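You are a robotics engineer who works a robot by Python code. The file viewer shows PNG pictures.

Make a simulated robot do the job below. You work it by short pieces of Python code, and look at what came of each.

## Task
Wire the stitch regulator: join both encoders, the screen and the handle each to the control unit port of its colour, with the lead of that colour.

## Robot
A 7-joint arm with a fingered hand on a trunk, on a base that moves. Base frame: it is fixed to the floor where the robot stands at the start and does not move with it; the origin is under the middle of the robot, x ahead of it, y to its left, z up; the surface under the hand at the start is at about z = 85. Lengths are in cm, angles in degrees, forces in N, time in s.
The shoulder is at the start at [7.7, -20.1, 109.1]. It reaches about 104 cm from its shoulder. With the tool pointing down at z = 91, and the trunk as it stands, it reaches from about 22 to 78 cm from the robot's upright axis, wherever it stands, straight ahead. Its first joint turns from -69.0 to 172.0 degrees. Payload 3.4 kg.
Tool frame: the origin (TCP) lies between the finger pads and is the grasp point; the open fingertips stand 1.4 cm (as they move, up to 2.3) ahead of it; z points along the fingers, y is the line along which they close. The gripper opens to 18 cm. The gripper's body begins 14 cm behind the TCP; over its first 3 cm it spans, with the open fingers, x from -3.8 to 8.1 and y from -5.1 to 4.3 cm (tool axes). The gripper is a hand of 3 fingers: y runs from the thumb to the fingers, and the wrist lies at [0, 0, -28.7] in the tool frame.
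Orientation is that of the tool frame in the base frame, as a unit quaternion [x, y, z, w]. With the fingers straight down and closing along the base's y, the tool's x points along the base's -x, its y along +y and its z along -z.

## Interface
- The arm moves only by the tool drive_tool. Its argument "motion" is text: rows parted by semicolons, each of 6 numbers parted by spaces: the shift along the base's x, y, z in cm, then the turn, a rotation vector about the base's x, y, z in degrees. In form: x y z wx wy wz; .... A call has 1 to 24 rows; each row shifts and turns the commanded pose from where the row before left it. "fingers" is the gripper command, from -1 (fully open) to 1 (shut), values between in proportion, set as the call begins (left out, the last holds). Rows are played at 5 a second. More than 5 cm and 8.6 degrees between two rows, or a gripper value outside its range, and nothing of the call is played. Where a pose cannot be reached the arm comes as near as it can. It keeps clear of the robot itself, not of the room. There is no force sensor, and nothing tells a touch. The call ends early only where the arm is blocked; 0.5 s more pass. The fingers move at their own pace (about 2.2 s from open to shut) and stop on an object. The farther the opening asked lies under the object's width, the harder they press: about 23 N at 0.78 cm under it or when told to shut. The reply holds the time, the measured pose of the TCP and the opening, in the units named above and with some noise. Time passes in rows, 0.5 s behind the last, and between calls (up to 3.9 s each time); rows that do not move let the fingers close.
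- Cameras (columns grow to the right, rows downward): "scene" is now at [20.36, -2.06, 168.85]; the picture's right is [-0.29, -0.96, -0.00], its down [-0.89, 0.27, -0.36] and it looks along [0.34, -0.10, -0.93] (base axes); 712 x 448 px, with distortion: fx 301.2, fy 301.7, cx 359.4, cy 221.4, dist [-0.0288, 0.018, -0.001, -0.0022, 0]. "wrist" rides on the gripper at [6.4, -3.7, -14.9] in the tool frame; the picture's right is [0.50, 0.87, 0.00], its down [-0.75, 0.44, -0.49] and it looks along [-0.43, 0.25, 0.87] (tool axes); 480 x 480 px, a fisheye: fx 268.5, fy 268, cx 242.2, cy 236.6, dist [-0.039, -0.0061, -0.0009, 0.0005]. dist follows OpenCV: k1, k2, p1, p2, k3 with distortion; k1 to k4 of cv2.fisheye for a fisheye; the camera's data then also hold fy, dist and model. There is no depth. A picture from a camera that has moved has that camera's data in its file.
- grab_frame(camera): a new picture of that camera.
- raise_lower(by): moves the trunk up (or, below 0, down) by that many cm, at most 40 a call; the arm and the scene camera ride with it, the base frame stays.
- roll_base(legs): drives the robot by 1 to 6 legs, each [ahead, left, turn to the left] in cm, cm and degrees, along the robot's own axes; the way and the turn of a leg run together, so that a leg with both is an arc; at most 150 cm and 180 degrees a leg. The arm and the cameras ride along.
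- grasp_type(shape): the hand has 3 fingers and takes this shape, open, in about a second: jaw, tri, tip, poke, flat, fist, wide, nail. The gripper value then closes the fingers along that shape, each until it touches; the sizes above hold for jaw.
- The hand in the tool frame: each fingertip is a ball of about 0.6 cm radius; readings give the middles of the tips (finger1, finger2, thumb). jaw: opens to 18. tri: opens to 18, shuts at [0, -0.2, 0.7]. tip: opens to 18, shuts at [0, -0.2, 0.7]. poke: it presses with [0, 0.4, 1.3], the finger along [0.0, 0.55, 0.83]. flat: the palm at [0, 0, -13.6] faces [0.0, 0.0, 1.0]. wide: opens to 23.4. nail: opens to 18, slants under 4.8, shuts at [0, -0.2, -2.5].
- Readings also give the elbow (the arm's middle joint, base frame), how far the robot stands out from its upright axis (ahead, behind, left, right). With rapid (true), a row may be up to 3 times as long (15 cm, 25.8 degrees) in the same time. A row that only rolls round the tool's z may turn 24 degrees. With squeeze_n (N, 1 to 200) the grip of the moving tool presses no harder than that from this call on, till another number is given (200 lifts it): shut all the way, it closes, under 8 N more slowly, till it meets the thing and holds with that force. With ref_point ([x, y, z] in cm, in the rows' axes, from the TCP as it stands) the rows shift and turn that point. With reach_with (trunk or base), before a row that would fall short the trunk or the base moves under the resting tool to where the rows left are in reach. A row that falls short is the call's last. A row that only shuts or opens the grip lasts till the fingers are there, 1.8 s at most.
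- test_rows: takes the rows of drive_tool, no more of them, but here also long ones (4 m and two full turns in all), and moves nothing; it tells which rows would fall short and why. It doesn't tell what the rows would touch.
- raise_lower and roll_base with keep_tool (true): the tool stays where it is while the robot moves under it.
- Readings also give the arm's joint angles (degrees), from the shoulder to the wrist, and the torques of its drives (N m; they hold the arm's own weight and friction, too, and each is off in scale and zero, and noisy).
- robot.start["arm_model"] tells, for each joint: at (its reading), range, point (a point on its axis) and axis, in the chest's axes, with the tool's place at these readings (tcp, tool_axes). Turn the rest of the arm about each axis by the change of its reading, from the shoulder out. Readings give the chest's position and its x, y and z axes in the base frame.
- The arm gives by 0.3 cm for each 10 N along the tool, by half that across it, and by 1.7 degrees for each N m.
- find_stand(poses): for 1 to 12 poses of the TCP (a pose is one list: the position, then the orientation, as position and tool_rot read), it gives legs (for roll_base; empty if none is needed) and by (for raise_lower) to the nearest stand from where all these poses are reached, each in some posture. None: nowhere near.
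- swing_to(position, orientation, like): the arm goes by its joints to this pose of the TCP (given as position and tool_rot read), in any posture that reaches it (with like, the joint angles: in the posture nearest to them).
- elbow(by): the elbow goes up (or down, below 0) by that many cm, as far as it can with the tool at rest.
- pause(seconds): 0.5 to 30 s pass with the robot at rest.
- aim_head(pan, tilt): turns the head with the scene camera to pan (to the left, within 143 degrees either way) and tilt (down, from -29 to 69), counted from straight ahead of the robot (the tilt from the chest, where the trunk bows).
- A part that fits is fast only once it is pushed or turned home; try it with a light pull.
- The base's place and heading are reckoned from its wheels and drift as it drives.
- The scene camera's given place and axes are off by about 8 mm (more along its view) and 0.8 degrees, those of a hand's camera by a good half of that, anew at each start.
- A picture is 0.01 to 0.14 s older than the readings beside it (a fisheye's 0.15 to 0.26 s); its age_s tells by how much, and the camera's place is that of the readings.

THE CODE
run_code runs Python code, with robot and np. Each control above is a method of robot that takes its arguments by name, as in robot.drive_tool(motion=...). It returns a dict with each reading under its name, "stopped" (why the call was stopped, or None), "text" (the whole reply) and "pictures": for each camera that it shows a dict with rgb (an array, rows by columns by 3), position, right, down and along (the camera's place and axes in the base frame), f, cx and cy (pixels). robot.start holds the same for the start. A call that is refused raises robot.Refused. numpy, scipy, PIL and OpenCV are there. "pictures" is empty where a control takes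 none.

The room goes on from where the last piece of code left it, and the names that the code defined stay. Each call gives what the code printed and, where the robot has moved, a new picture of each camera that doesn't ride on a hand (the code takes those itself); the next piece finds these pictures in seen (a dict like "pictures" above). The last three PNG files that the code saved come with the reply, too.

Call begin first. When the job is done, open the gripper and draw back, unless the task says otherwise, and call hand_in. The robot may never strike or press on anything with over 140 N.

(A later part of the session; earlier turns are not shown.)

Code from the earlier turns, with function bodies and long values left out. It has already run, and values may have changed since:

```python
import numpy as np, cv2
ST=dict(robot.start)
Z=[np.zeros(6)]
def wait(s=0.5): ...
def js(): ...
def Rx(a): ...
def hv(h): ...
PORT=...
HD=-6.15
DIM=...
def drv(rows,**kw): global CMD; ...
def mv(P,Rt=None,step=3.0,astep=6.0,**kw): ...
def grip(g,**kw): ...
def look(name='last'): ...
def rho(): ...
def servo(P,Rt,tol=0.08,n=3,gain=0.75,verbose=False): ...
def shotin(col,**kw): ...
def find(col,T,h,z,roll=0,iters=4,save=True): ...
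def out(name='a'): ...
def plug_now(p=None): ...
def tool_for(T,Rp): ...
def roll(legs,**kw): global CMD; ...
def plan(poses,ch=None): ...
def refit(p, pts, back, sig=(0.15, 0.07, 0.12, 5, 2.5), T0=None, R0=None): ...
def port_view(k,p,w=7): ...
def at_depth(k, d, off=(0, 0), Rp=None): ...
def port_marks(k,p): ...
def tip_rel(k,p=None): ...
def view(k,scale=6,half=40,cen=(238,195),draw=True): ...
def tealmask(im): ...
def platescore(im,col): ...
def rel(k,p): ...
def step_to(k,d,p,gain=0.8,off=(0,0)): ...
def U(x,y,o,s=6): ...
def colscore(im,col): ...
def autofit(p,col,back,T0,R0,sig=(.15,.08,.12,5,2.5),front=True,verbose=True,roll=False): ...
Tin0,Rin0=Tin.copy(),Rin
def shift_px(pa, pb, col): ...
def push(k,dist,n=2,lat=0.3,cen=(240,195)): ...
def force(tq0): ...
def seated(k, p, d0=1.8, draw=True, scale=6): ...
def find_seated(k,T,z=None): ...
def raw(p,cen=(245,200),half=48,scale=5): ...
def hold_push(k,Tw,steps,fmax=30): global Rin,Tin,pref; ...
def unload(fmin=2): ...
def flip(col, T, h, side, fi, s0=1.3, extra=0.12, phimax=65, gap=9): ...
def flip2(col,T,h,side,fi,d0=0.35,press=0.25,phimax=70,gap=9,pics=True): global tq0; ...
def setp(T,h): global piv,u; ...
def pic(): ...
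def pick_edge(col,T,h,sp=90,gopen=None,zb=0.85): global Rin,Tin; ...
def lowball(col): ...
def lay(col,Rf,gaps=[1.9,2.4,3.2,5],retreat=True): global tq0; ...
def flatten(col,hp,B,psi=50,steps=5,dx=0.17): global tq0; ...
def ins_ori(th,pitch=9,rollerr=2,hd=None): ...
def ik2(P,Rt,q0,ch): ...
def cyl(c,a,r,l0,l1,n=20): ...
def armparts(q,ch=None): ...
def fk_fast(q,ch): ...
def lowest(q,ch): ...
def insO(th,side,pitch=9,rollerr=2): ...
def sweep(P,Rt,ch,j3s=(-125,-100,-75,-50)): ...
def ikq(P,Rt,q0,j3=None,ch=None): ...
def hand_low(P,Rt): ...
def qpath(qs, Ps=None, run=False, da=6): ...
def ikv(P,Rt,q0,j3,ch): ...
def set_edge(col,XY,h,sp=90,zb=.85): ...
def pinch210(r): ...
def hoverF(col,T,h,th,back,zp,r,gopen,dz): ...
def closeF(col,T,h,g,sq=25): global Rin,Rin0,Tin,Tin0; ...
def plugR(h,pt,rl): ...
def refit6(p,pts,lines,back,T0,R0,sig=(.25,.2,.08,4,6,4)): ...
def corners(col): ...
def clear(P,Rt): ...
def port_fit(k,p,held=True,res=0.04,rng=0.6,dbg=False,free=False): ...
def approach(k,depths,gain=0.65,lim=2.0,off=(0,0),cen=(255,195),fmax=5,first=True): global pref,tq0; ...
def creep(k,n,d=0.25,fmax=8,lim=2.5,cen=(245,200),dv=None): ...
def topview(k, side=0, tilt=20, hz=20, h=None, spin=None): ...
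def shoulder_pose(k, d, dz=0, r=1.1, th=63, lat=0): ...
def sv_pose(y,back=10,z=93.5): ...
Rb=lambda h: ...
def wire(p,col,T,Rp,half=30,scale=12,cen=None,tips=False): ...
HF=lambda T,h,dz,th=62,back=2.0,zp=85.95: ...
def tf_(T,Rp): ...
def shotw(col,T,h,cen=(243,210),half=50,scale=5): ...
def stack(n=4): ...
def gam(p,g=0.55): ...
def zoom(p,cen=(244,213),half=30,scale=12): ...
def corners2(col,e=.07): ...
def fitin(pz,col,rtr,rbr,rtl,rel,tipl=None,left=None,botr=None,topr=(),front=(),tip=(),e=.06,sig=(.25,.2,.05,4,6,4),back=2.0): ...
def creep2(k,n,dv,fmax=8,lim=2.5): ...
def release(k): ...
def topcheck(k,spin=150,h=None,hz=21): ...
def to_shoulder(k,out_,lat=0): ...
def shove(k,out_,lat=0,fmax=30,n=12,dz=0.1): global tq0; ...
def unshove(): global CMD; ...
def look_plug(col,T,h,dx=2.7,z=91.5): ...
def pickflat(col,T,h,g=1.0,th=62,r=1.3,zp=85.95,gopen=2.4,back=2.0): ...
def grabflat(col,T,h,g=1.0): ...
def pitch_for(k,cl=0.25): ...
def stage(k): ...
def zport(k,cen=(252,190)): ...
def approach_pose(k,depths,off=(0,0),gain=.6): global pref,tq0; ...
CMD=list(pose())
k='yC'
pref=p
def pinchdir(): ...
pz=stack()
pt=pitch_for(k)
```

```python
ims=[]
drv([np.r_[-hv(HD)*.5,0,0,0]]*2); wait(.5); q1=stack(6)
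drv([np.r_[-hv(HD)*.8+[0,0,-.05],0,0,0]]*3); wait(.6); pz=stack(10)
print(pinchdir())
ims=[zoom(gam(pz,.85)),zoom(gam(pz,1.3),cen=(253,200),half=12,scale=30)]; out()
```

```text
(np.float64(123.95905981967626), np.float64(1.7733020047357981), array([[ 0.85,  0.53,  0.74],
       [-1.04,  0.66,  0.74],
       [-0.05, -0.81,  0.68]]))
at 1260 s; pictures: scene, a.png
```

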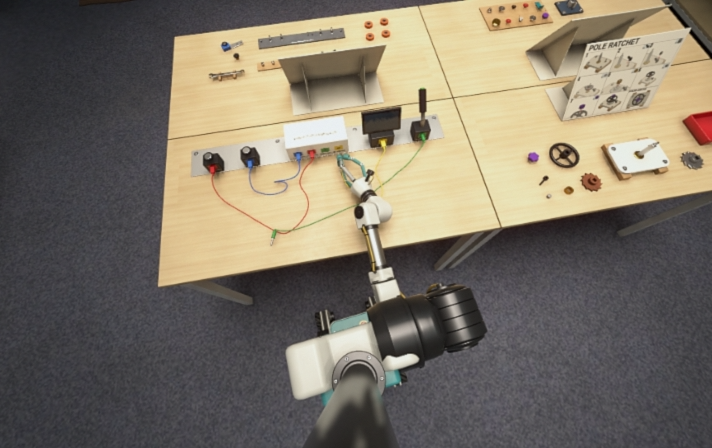

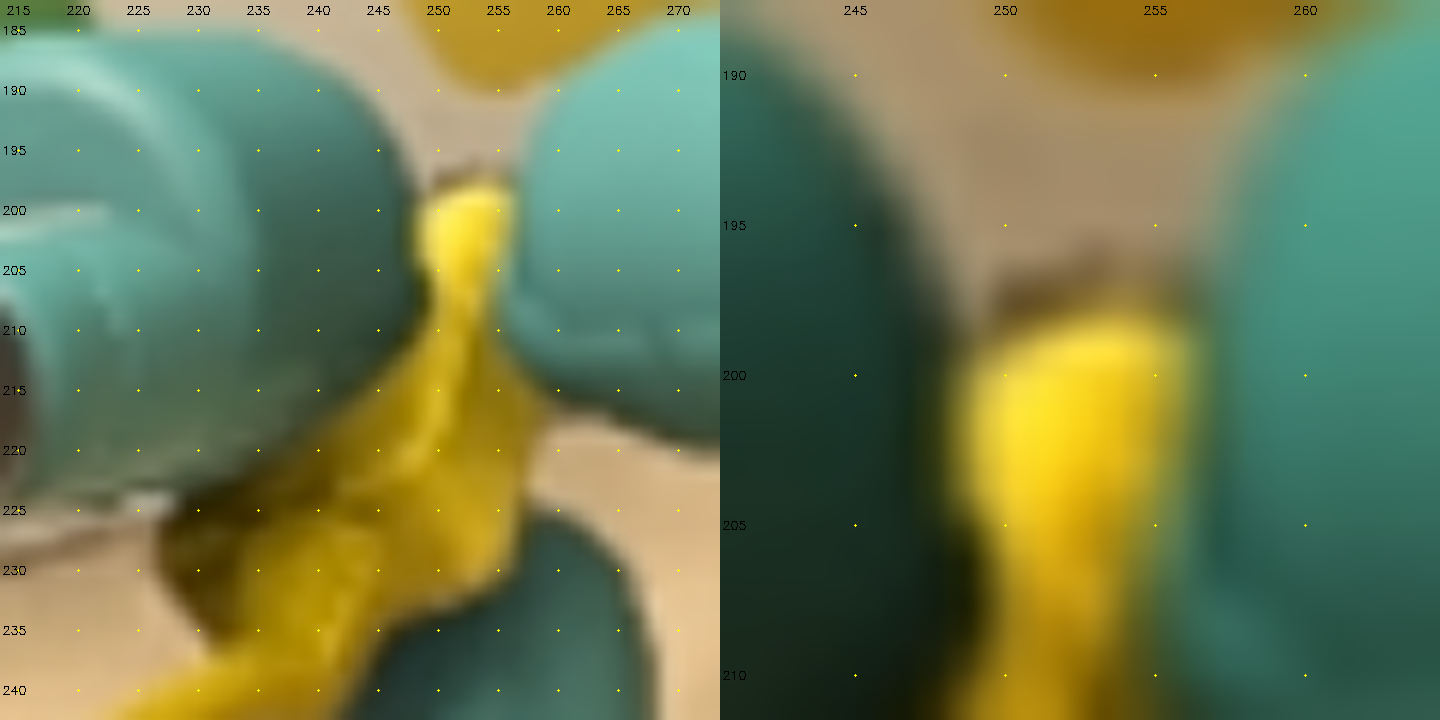

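```python
ims=[]
C=corners2('y',.05); d=DIM['y']; tA,tB=[d['tl']-.18,d['tw']/2,.22],[d['tl']-.18,-d['tw']/2,.22]
pts=[(C['rtr'],(249,221.5)),(C['rbr'],(255.5,231.3)),(C['rtl'],(226.3,227.5)),(C['ftr'],(254.3,197.9)),(tB,(253.7,195.9))]
lines=[(C['rtl'],C['rbl'],(231,235.5)),(C['rbr'],C['fbr'],(258.5,217.5)),(C['rtr'],C['ftr'],(251.3,211)),(C['ftl'],C['ftr'],(249.5,199.3)),(C['rbl'],C['rbr'],(247,234))]
Ta,Ra=refit6(pz,pts,lines,1.9,Tin0,Rin0,sig=(.35,.25,.08,4,15,4)); P,Rc=pz['ct']
ims.append(wire(gam(pz,.85),'y',P+Rc.apply(Ta),Rc*Ra,half=30,scale=12,cen=(244,213))); out()
print('tip in tool',Ta+Ra.apply([d['tl'],0,0]),'axis',Ra.apply([1,0,0]),'pinch in plug',Ra.inv().apply(np.mean(ST['fingertips'][1:],0)-Ta),'f1',Ra.inv().apply(np.array(ST['fingertips'][0])-Ta))
```

```text
refit dx,dy,dz,pitchdown,yaw,roll [-0.5  -0.27 -0.15 -2.26 14.73  4.58] res [ 0.52 -1.97  0.13  0.16 -0.34  0.75 -0.16 -0.06  0.94 -0.97 -0.58  1.04 -0.08 -0.52 -0.28]
tip in tool [-0.06  0.    3.3 ] axis [0.17 0.05 0.98] pinch in plug [-1.58 -0.01 -0.07] f1 [-1.28 -1.47  0.21]
at 1260 s; pictures: a.png
```

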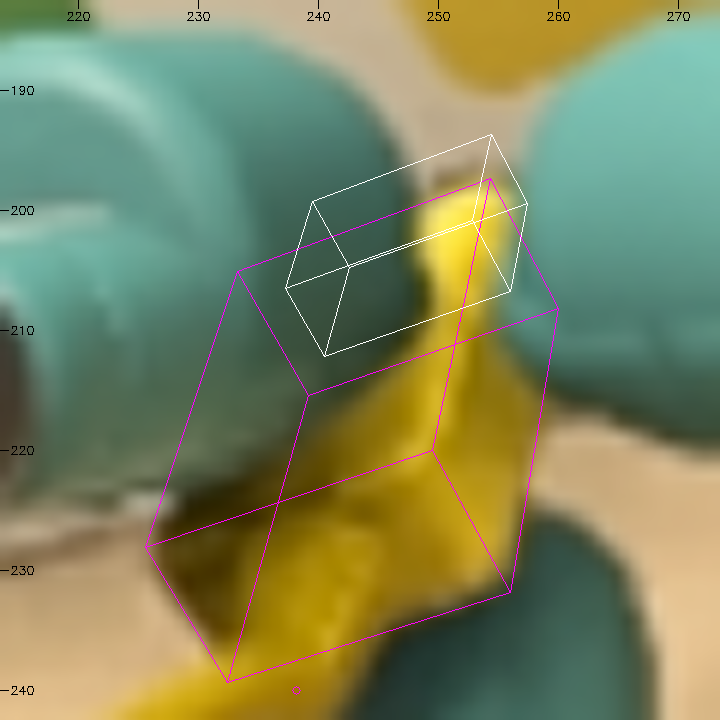

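```python
ims=[]
Tin,Rin=Ta,Ra
pt=pitch_for(k); print('pitch',pt); RI=plugR(HD,pt,90)
P,Rt=at_depth(k,-3,off=(0,0.3),Rp=RI); plan([(P,Rt),at_depth(k,1,Rp=RI)]); mv(P,Rt,step=1,astep=3); servo(*at_depth(k,-2.6,off=(0,0.1),Rp=RI),n=2); js(); print(lowest(ST['joint angles'],None))
p=approach(k,[-1.8,-1.1,-.6,-.25],cen=(250,198),off=(0,.06)); print(shift_px(pz,p,'y')); out(); ims=[]; q=zport(k,cen=(250,196)); out('b')
```

```text
pitch 6.0
[ 65.2 -19.6  90.2] [  2. -14.  -2.  93.  -0. -15. 133.] 0.0 0.0 [  1.01 -16.29  96.  ]
[ 69.2 -20.1  89.9] [  8. -14.   0.  86.   2. -14. 131.] 0.0 0.0 [  5.03 -16.59  96.64]
[65.47, -19.61, 90.17] [2.3, -12.8, -3.3, 91.6, -7.9, -13.0, 141.9] [1.11, -17.23, 95.9] [-5.03, -5.86, 133.17]
5.245787817225889
tip depth,left,up [-2.48 -0.07  0.17] cmd-meas [ 0.07 -0.09 -0.13] gap 0.67 tq [11.02, -4.21, -2.15, 9.61, -0.78, 0.78, -0.14]
  rel [-2.48  0.    0.19]
tip depth,left,up [-1.94  0.16  0.02] cmd-meas [ 0.18 -0.33 -0.07] gap 0.67 tq [11.19, -4.56, -2.39, 9.41, -0.77, 0.8, -0.12]
  rel [-1.94  0.08  0.1 ] shift [0.   0.25] 0.99 F [0. 0. 0.]
tip depth,left,up [-1.06 -0.1   0.01] cmd-meas [ 0.16 -0.12 -0.09] gap 0.67 tq [11.74, -5.02, -2.36, 9.16, -0.77, 0.81, -0.14]
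  rel [-1.06 -0.05  0.09] shift [0. 0.] 0.99 F [ 1.87  0.36 -0.4 ]
tip depth,left,up [-0.5  -0.05  0.03] cmd-meas [ 0.06 -0.13 -0.12] gap 0.67 tq [11.91, -4.87, -2.73, 9.44, -0.76, 0.78, -0.17]
  rel [-0.5  -0.02  0.05] shift [0. 0.] 0.99 F [ 1.68  0.65 -0.08]
tip depth,left,up [-0.39  0.04 -0.06] cmd-meas [ 0.19 -0.22 -0.02] gap 0.67 tq [11.59, -3.88, -2.37, 8.96, -0.82, 0.75, -0.1]
  rel [-0.39 -0.01  0.03] shift [0. 0.] 0.98 F [ 2.33 -0.04 -0.77]
(array([0.25, 0.  ]), 0.9903057217597961)
tip [-0.39  0.04 -0.07] F [ 2.41 -0.08 -0.52]
at 1270 s; pictures: scene, a.png, b.png
```

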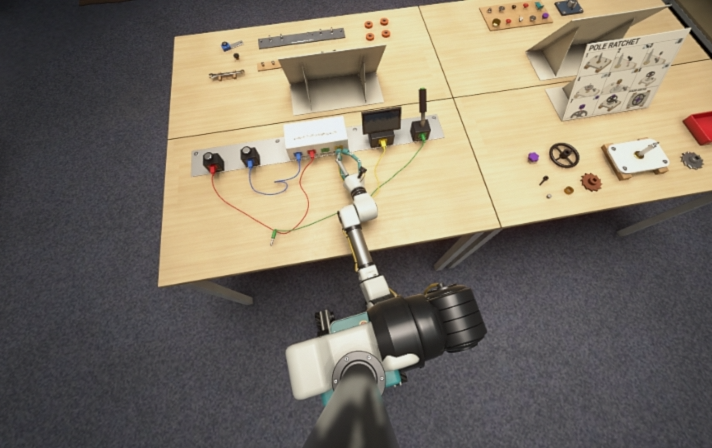

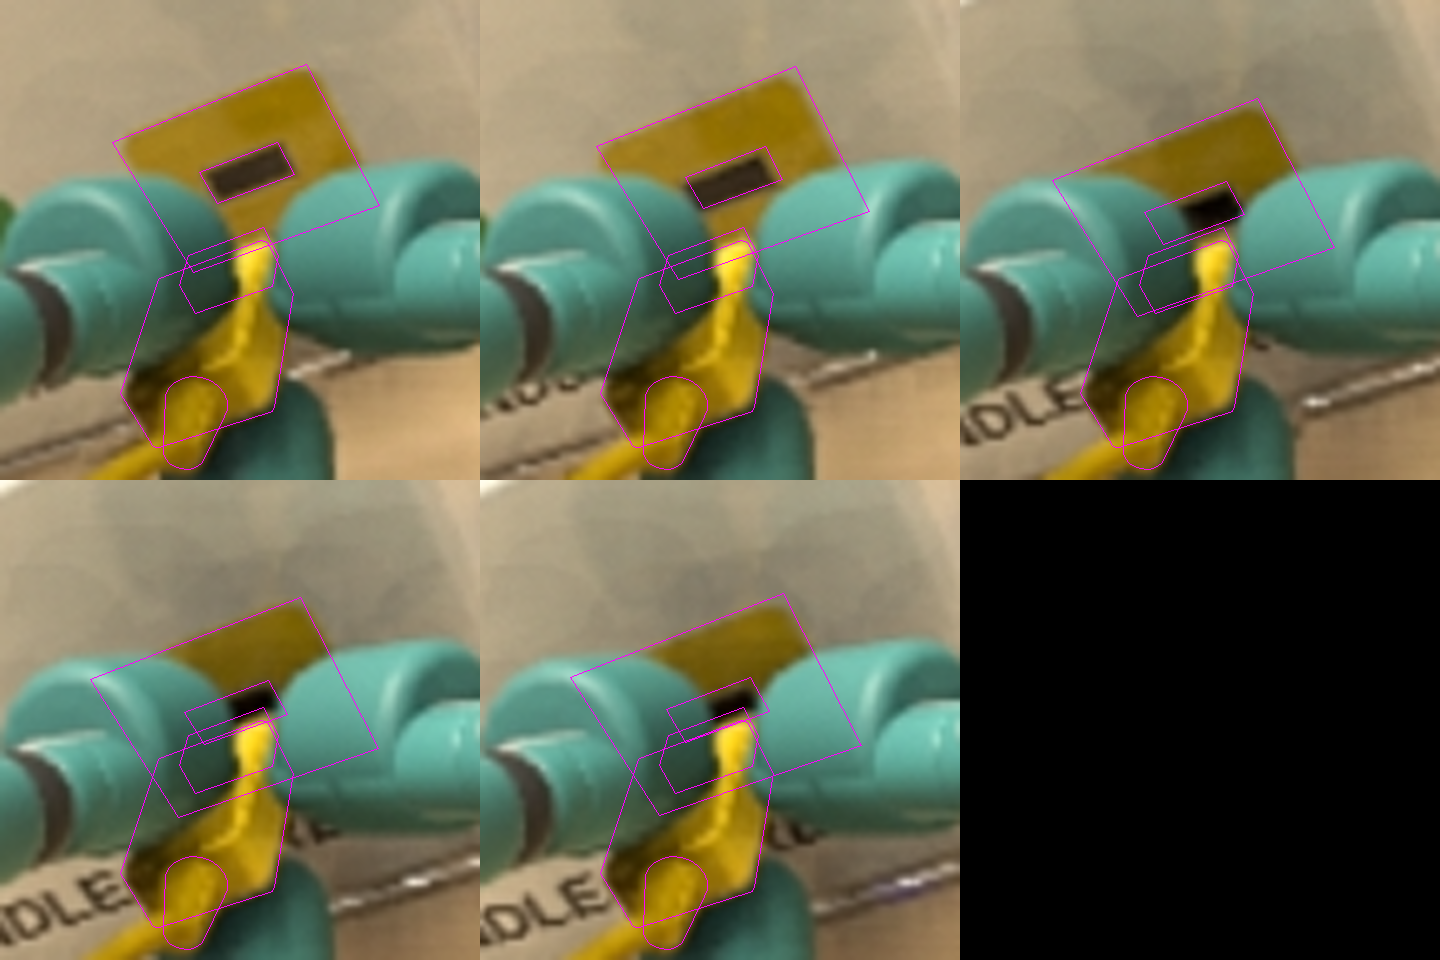

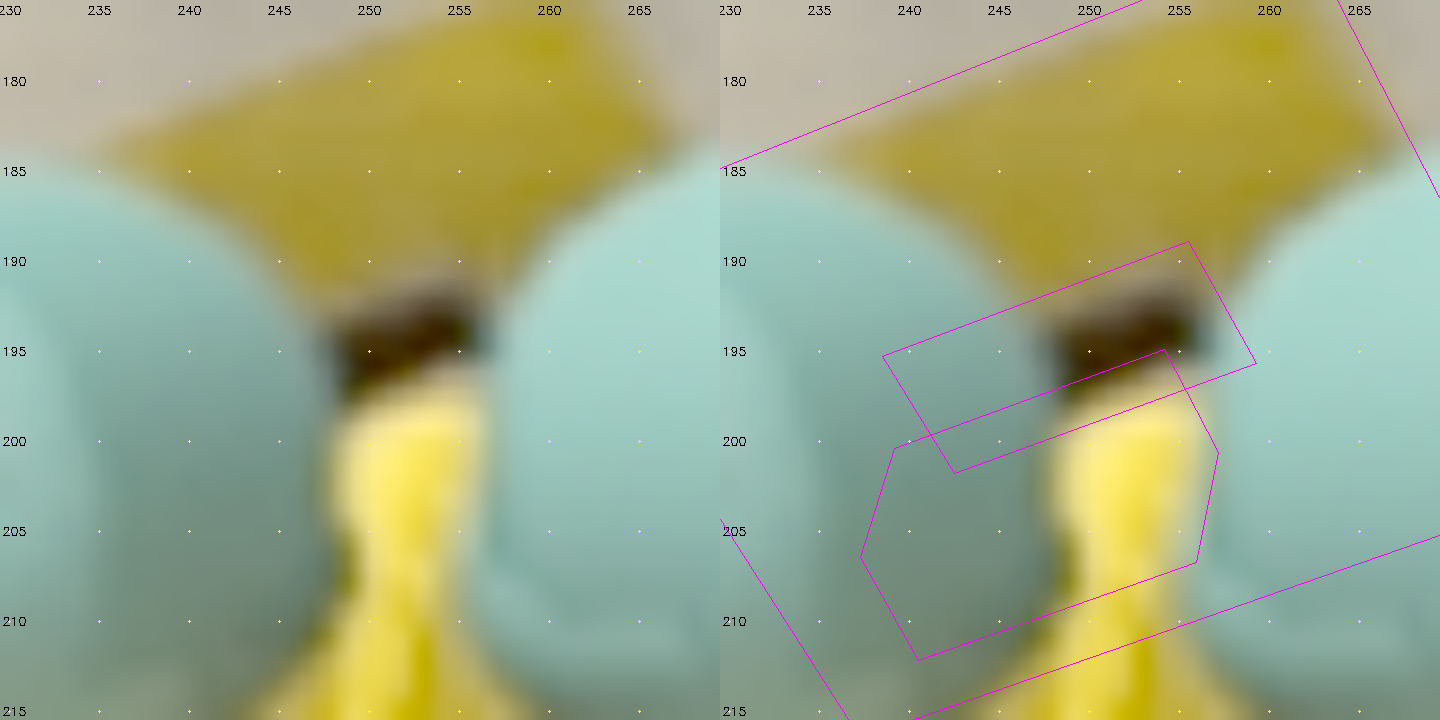

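```python
ims=[]
tq0=np.array(ST['joint torques'])
drv([np.r_[hv(HD)*.1+[0,0,.09],0,0,0]])
def creep3(k,n,dv,fmax=3.8,lim=1.4):
    for i in range(n):
        drv([np.r_[dv/2,0,0,0]]*2); wait(.5); p=look(); ims.append(zoom(gam(p,.6),cen=(250,198),half=20,scale=12)); F=force(tq0); sp,vv=shift_px(pref,p,k[0])
        print('tip',tip_rel(k,p),'F',F,'slip',sp,round(vv,2),'gap',ST['finger_gap'])
        if F[0]>fmax or abs(F[2])>8 or np.linalg.norm(sp)>lim: print('stop'); break
    return p
p=creep3(k,5,hv(HD)*.16); print(ST['fingertips']); out()
```

```text
tip [-0.05 -0.2   0.12] F [-0.35  0.13  0.2 ] slip [0. 0.] 0.99 gap 0.67
tip [ 0.05 -0.13 -0.  ] F [ 1.47  0.4  -0.13] slip [0. 0.] 0.99 gap 0.67
tip [ 0.1  -0.05 -0.02] F [ 2.25 -0.34  0.23] slip [-1.   0.5] 0.99 gap 0.67
tip [ 0.38 -0.08  0.18] F [ 2.05 -0.03 -0.02] slip [-3.  2.] 0.96 gap 0.67
stop
[[0.85, 0.53, 0.74], [-1.04, 0.66, 0.74], [-0.05, -0.81, 0.68]]
at 1275 s; pictures: scene, a.png
```

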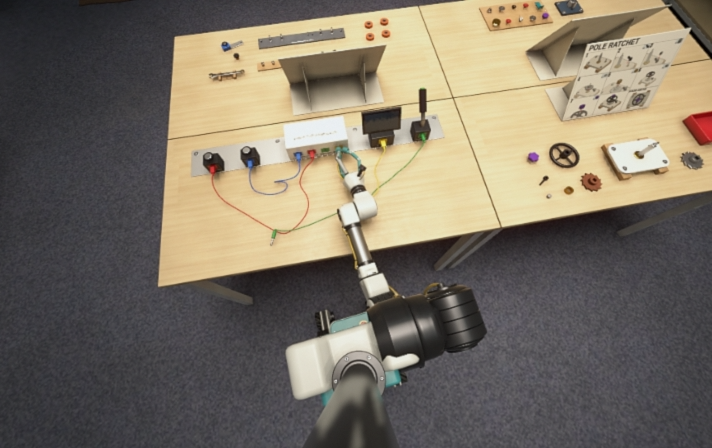

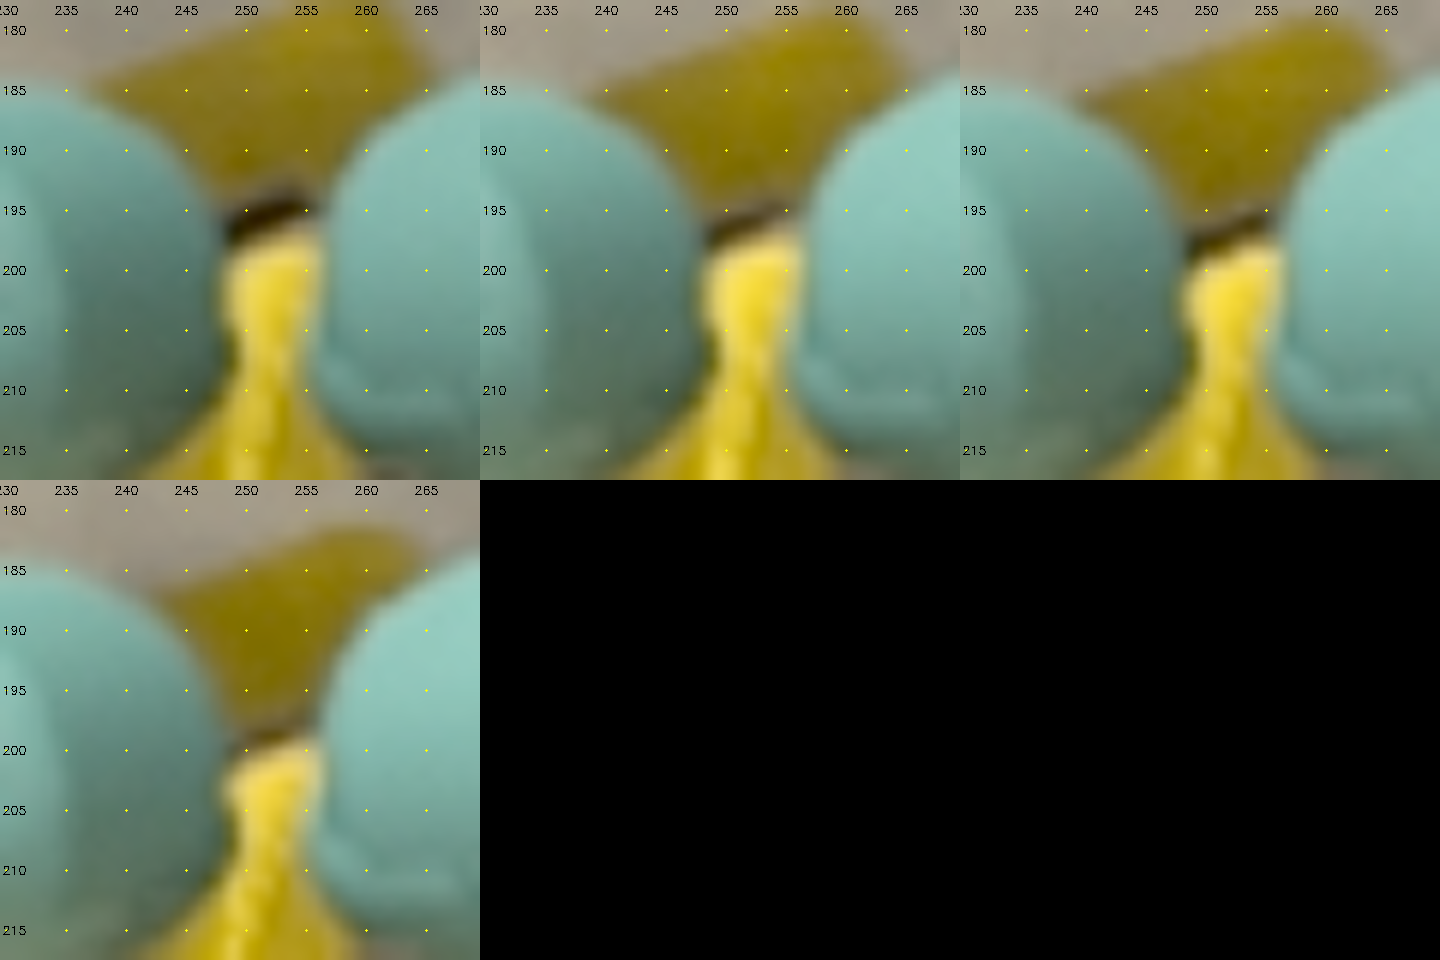

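```python
ims=[]
p=look(); ims.append(zoom(gam(p,.75),cen=(246,210),half=40,scale=6))
print(grip(0.42,squeeze_n=4)); wait(.5); drv(Z,squeeze_n=25); wait(.5)
p=stack(); ims.append(zoom(gam(p,.75),cen=(246,210),half=40,scale=6)); ims.append(zoom(gam(p,.6),cen=(250,198),half=20,scale=12)); print(force(tq0),shift_px(pref,p,k[0]),pinchdir()); pref=p; out()
```

```text
(0.77, [[0.7, 0.28, 0.56], [-1.04, 0.66, 0.74], [-0.09, -0.64, 0.61]])
[ 1.88 -0.03 -0.19] (array([-1.75,  3.25]), 0.9503995180130005) (np.float64(125.81703740078704), np.float64(1.6742660083351948), array([[ 0.71,  0.4 ,  0.68],
       [-0.99,  0.62,  0.84],
       [-0.01, -0.73,  0.71]]))
at 1279 s; pictures: scene, a.png
```

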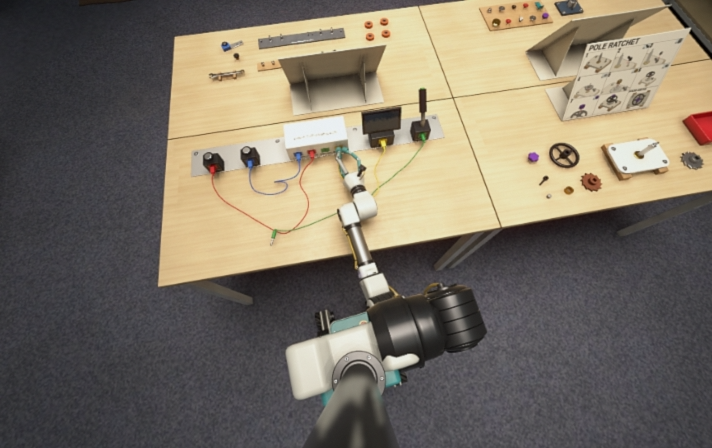

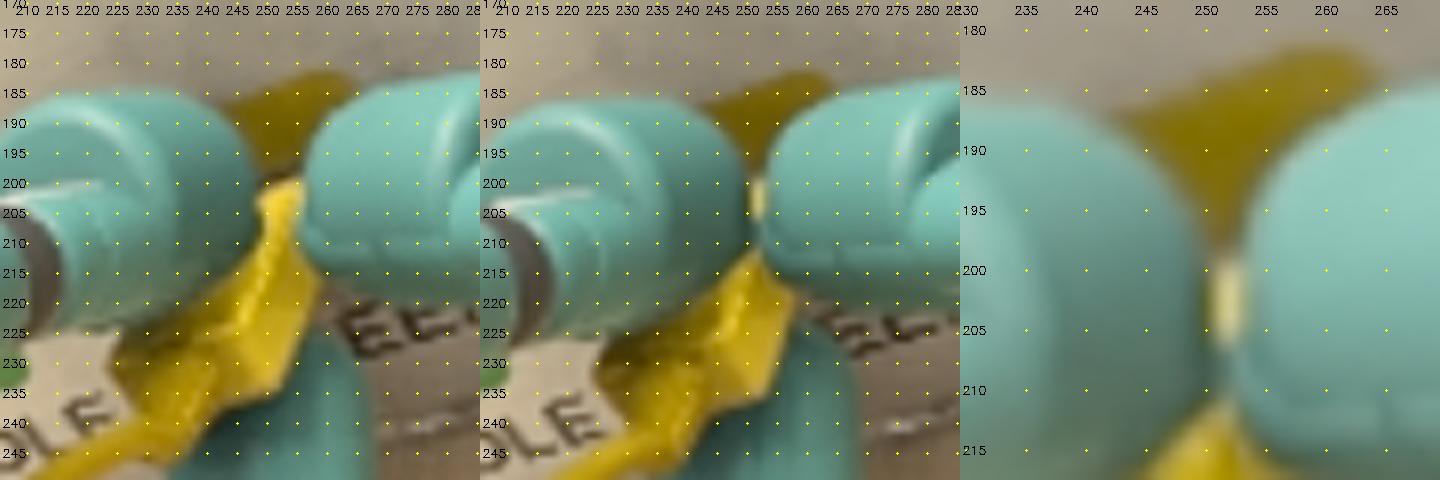

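```python
ims=[]
p=creep2(k,4,hv(HD)*.15+np.array([0,0,-.03]),fmax=11,lim=2.5); print(ST['fingertips']); out()
```

```text
tip [ 0.41 -0.06  0.15] F [ 4.23 -0.17 -0.55] slip [ 0.   -0.25] 0.97 gap 0.45
tip [ 0.51 -0.08  0.13] F [ 3.09 -0.27 -0.24] slip [-2.  1.] 0.91 gap 0.43
tip [ 0.79 -0.03 -0.  ] F [ 2.38 -0.2   0.1 ] slip [-4.5   4.25] 0.86 gap 0.37
stop
[[0.71, 0.4, 0.68], [-0.89, 0.54, 0.67], [-0.02, -0.73, 0.82]]
at 1283 s; pictures: scene, a.png
```

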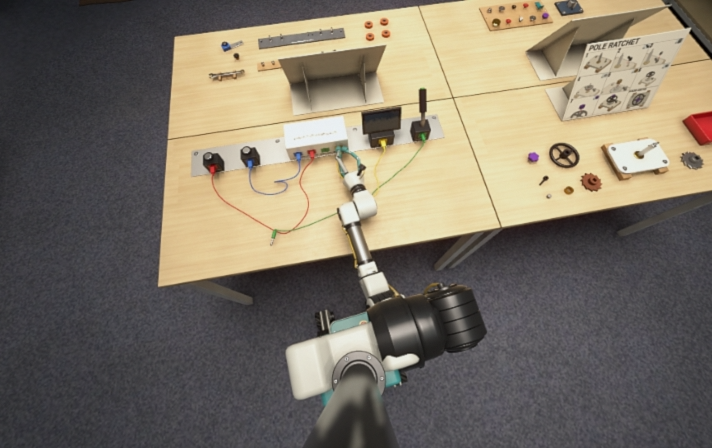

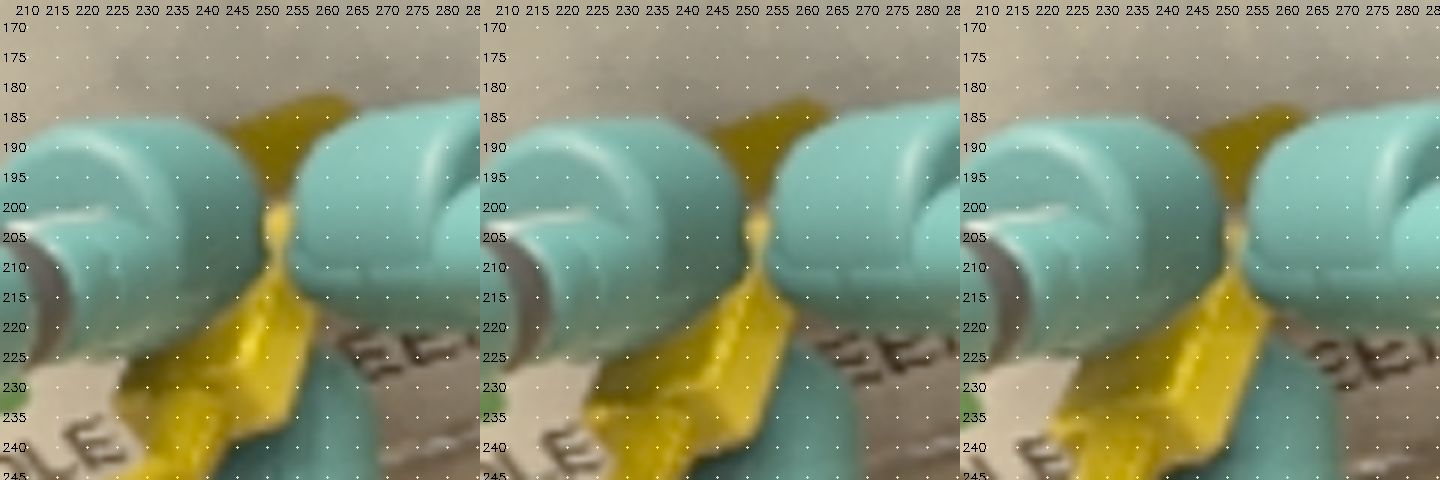

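```python
ims=[]
drv([np.r_[-hv(HD)*.4,0,0,0]]*3); wait(.5); p=look(); ims.append(zoom(gam(p,.75),cen=(246,215),half=40,scale=6))
mv(CMD[0]-hv(HD)*2.5+[0,0,.7],step=.8)
Tin,Rin=Tin0.copy(),Rin0
way=[((65,-19.5,92),(HD-4,10,88)),((62,-20,92.5),(5,7,72)),((60,-20,92.5),(20,3,50)),((58,-20,91.5),(32,0,25)),((57,-20,89),(38,0,0))]
poses=[tool_for(T,plugR(*a)) for T,a in way]; plan(poses)
for i,(P,Rt) in enumerate(poses):
    mv(P,Rt,step=1.5,astep=5); js()
wait(.5); p=look(); ims.append(p['rgb'].copy()); ims.append(zoom(gam(p,.75),cen=(246,215),half=40,scale=6)); print(ST['fingertips']); out()
```

```text
[ 62.4 -20.   92.5] [ -1.  -2.  -5. 105.  23. -26. 128.] 0.0 0.0 [ -1.18 -24.25  94.64]
[ 59.6 -21.1  93.1] [ -1.  16.  -7. 110.  47. -35. 106.] 0.0 0.0 [ -1.13 -35.67  95.92]
[ 57.9 -21.5  93.2] [  3.  32. -13. 111.  62. -37.  83.] 0.0 0.0 [  0.85 -45.29 100.15]
[ 56.1 -21.7  92.4] [ 10.  50. -33. 112.  62. -22.  71.] 0.0 0.0 [  3.15 -54.2  107.95]
[ 55.  -21.6  90. ] [ 10.  52. -42. 111.  31. -17.  74.] 0.0 0.0 [  2.73 -54.61 108.31]
[62.12, -19.92, 92.51] [-1.5, 6.0, -13.2, 103.6, 8.3, -20.2, 149.3] [-1.46, -29.01, 94.67] [-4.99, -6.04, 133.14]
[59.36, -21.01, 93.17] [1.9, 33.7, -26.6, 108.4, 22.7, -16.9, 144.3] [0.36, -45.91, 100.28] [-5.09, -6.05, 133.09]
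[57.71, -21.55, 93.38] [16.0, 54.0, -47.8, 107.9, 29.8, -7.3, 131.8] [4.93, -55.36, 110.05] [-5.06, -6.19, 133.11]
[55.85, -21.39, 92.54] [24.0, 60.0, -60.0, 108.0, 22.2, -4.5, 117.2] [6.58, -57.49, 114.07] [-5.04, -6.2, 133.11]
[54.79, -21.39, 90.03] [16.2, 56.4, -54.1, 107.7, 5.0, -9.9, 103.9] [4.84, -56.07, 111.21] [-5.06, -6.2, 133.11]
[[0.71, 0.4, 0.68], [-0.89, 0.54, 0.67], [-0.02, -0.73, 0.82]]
at 1294 s; pictures: scene, a.png
```

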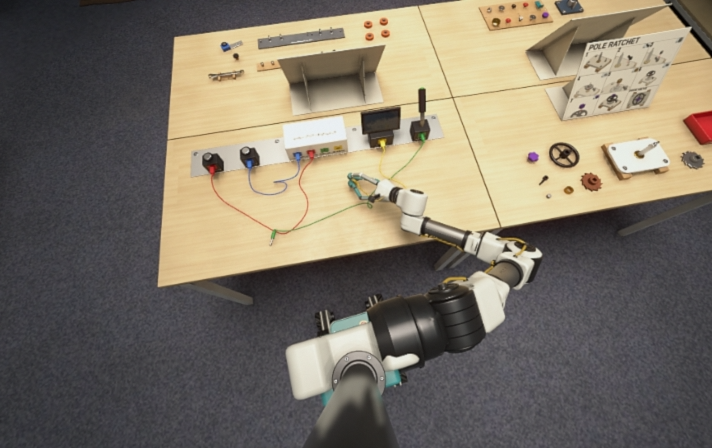

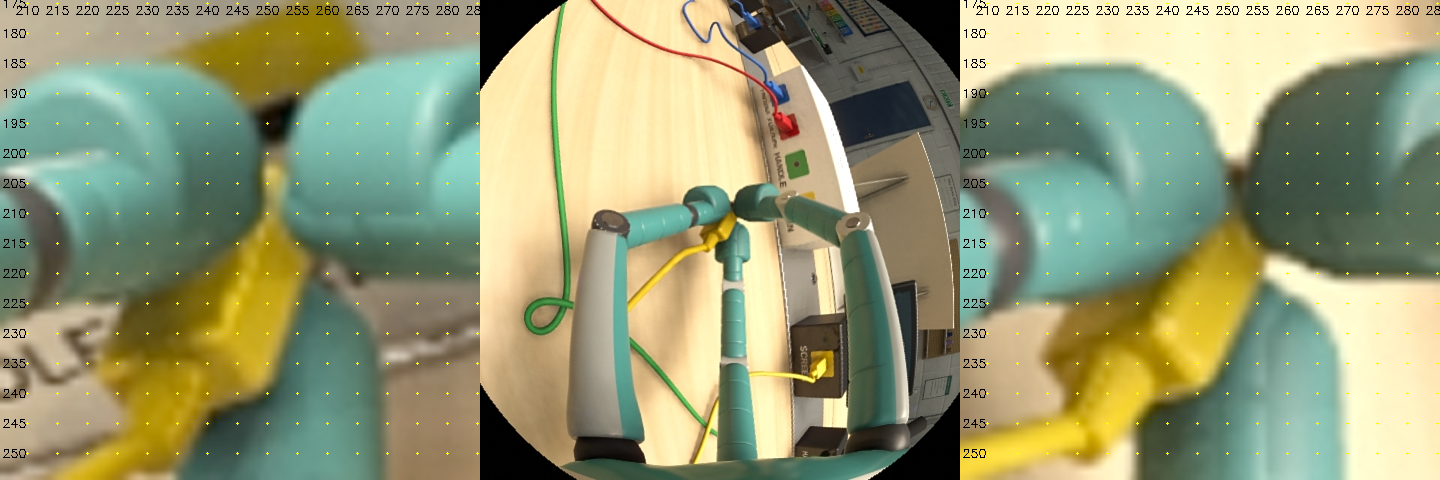

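```python
ims=[]
Ts=np.array([57,-20,85.87]); Rp=plugR(38,0,0)
servo(*tool_for(Ts+[0,0,1.0],Rp),n=1); wait(.5); tq0=np.array(ST['joint torques'])
servo(*tool_for(Ts+[0,0,.1],Rp),n=2); wait(.5); print(force(tq0)); p=look(); raw(p,cen=(243,215))
grip(2.2,squeeze_n=200); wait(1); Ts=Ts-hv(38)*1.3; p=shotw('y',Ts,38,cen=(243,215))
mv(CMD[0]+[0,0,3.5],step=.8)
Ty,hy=look_plug('y',Ts,38); out()
```

```text
[ 0.19 -0.67 -0.21]
[58.28, -22.11, 91.5] [25.4, 40.3, -47.4, 115.8, 18.2, -67.3, 140.8] [11.42, -48.6, 106.05] [-5.01, -6.17, 133.21]
find [ 56.33 -20.84  85.87] 36.7 42.8
at 1305 s; pictures: scene, a.png
```

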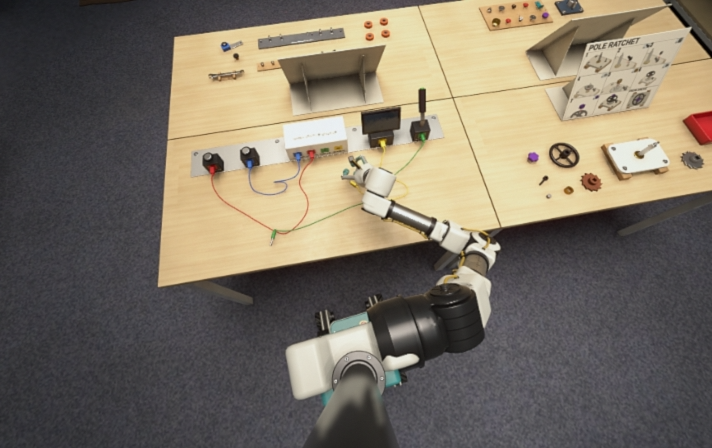

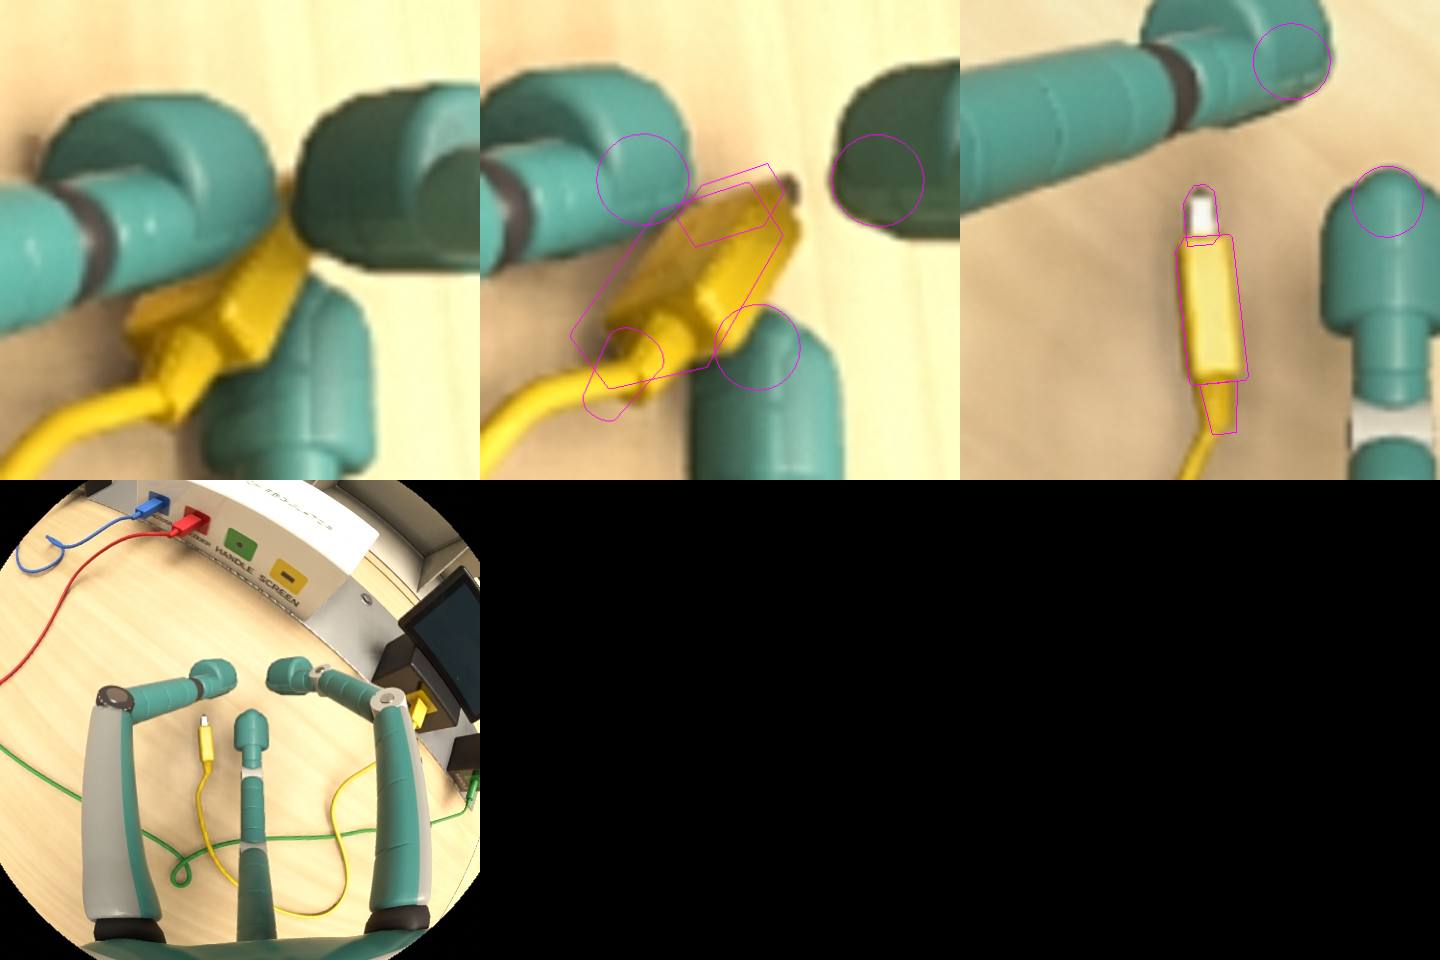

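```python
ims=[]
pickflat('y',Ty,hy,th=65,r=1.15,zp=86.0,gopen=2.05,back=1.95); print(ST['fingertips']); out()
```

```text
[ 54.5 -22.2  86.8] [  6.  49. -41. 108.  28. -15.  73.] 0.0 0.0 [  1.55 -53.65 106.63]
[53.97, -22.07, 91.49] [14.7, 58.5, -52.7, 110.5, 1.3, -11.4, 108.5] [3.74, -56.87, 112.46] [-5.02, -6.18, 133.23]
(array([-0.06,  0.06, -0.01]), array([ 0.06,  0.01, -0.15]))
[-0.17 -0.16  0.15] [[ 55.7  -21.52  88.19]
 [ 55.63 -23.25  85.87]
 [ 53.97 -20.94  85.74]]
[[1.51, 0.99, 0.69], [-1.38, 0.87, 0.68], [-0.04, -1.64, 0.8]]
at 1312 s; pictures: scene, a.png
```

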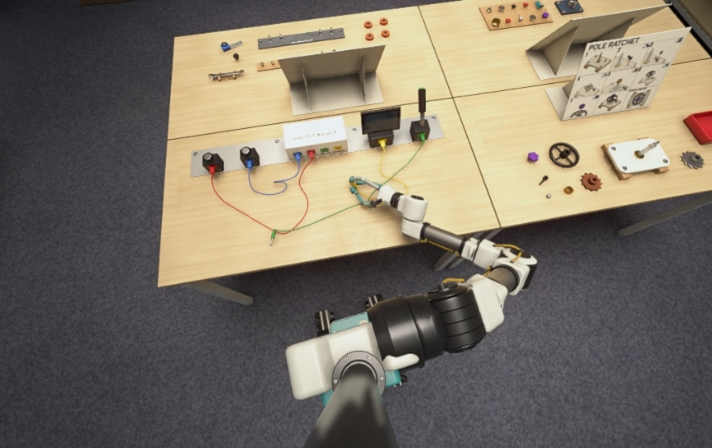

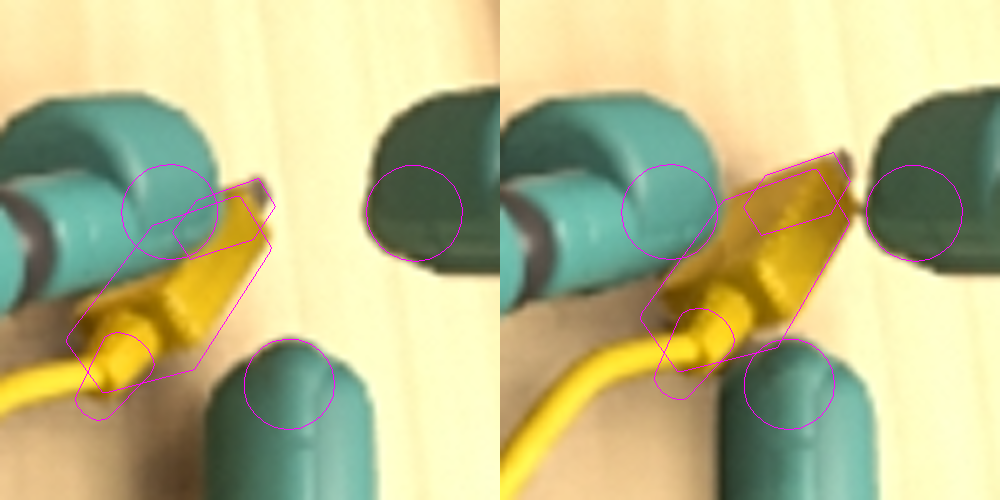

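```python
ims=[]
drv([np.r_[hv(hy+90)*.04+hv(hy)*.22,0,0,0]]); Tyy=Ty+hv(hy)*.22; shotw('y',Tyy,hy)
_g=grip
def grip_shut(g,**kw):
    r=drv(Z,fingers=1.0,**kw); return r['finger_gap'],r['fingertips']
grip=grip_shut
try: closeF('y',Tyy,hy,0,sq=10)
finally: grip=_g
shotin('y',half=50,scale=5,cen=(243,210))
mv(CMD[0]+[0,0,3],step=.75); wait(.5); shotin('y',half=50,scale=5,cen=(243,210))
print(pinchdir(),ST['finger_gap']); out(); ims=[zoom(gam(stack(),.85))]; out('b')
```

```text
pinch point in plug frame [-1.94 -0.19  0.  ]
ct [ 54.62 -22.07  86.88] gap 0.73 (array([0.6 , 1.26, 0.83]), array([0.61, 0.72, 0.59])) [9.15, 11.73, 6.68, 5.62, -0.51, 0.28, -0.12]
ct [ 54.59 -22.14  89.88] gap 0.77 (array([0.6 , 1.26, 0.83]), array([0.61, 0.72, 0.59])) [10.23, 12.38, 7.62, 5.9, -0.59, 0.48, -0.15]
(np.float64(123.05582281155367), np.float64(1.7592012076192103), array([[ 0.54,  0.25,  0.61],
       [-0.98,  0.64,  0.73],
       [-0.02, -0.83,  0.59]])) 0.76
at 1319 s; pictures: scene, a.png, b.png
```

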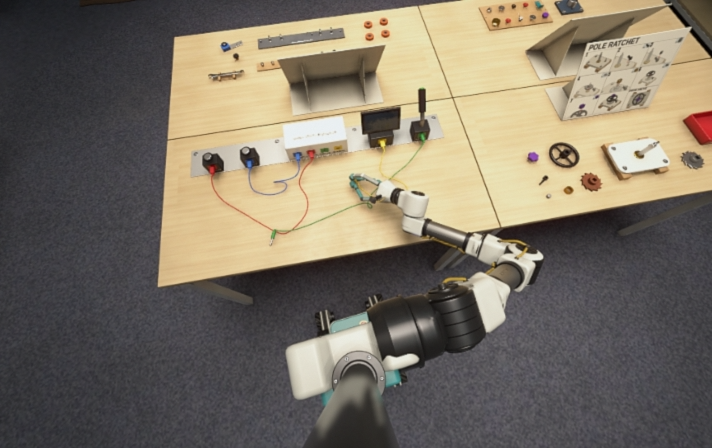

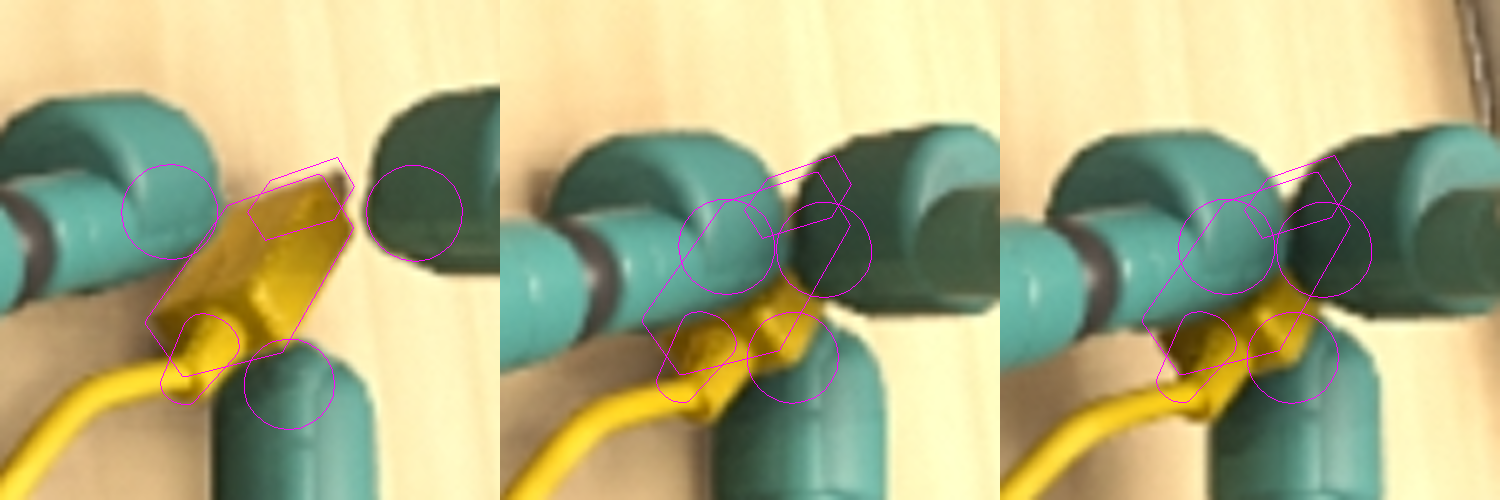

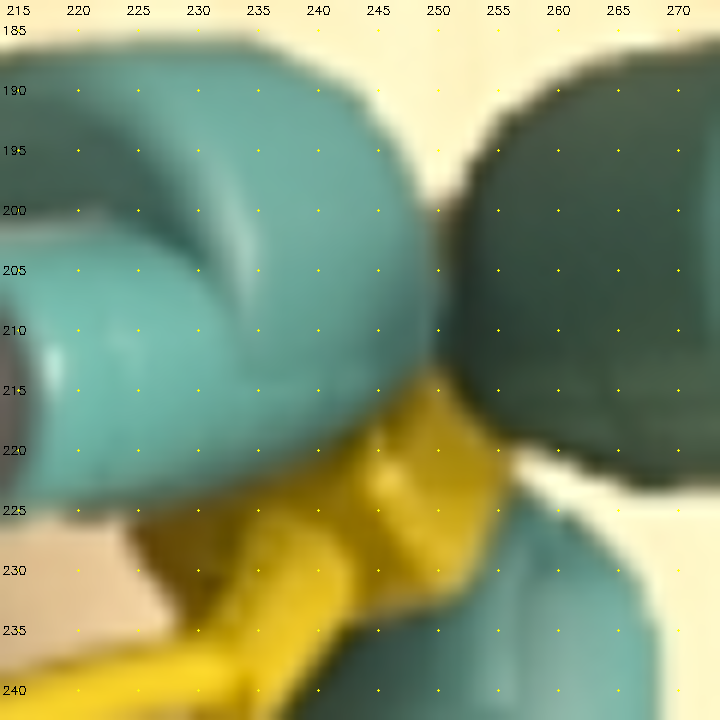

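```python
ims=[]
way=[((57.5,-20,91.5),(34,-2,8)),((58.5,-20,93),(28,-2,28)),((60,-20,93.5),(18,3,55)),((62,-19.7,93.3),(3,7,75)),((64,-19,92.3),(HD,10,88))]
poses=[tool_for(T,plugR(*a)) for T,a in way]
for i,(P,Rt) in enumerate(poses):
    mv(P,Rt,step=2,astep=6); js()
print(pinchdir()); pz=stack(8); ims.append(pz['rgb'].copy()); out(); ims=[zoom(gam(pz,.85),cen=(244,216)),wire(gam(pz,.85),'y',*plug_now(pz),half=30,scale=12,cen=(244,216))]; out('b'); print(rho(),ST['finger_gap'])
```

```text
[55.29, -21.19, 92.49] [14.8, 56.2, -50.8, 109.8, 6.7, -10.6, 110.5] [4.36, -56.19, 111.13] [-5.01, -6.18, 133.23]
[56.48, -21.28, 93.85] [16.2, 56.5, -50.0, 109.4, 19.3, -7.2, 119.6] [4.78, -56.36, 111.65] [-4.99, -6.18, 133.23]
[57.84, -21.38, 94.4] [13.6, 52.8, -44.6, 108.7, 27.3, -7.5, 137.9] [4.4, -55.07, 109.06] [-5.08, -6.33, 133.12]
[59.52, -20.55, 94.1] [0.8, 30.8, -24.6, 109.3, 20.6, -18.2, 146.6] [-0.35, -44.23, 99.32] [-5.04, -6.06, 133.18]
[61.19, -19.44, 92.88] [-1.7, 11.9, -15.8, 105.5, 13.6, -20.0, 149.5] [-1.58, -32.79, 95.19] [-4.97, -5.76, 133.16]
(np.float64(124.29864927610085), np.float64(1.8331939340942627), array([[ 0.55,  0.28,  0.53],
       [-1.05,  0.68,  0.73],
       [-0.02, -0.83,  0.59]]))
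(array([0.62, 1.25, 0.83]), array([0.53, 0.73, 0.59])) 0.74
at 1327 s; pictures: scene, a.png, b.png
```

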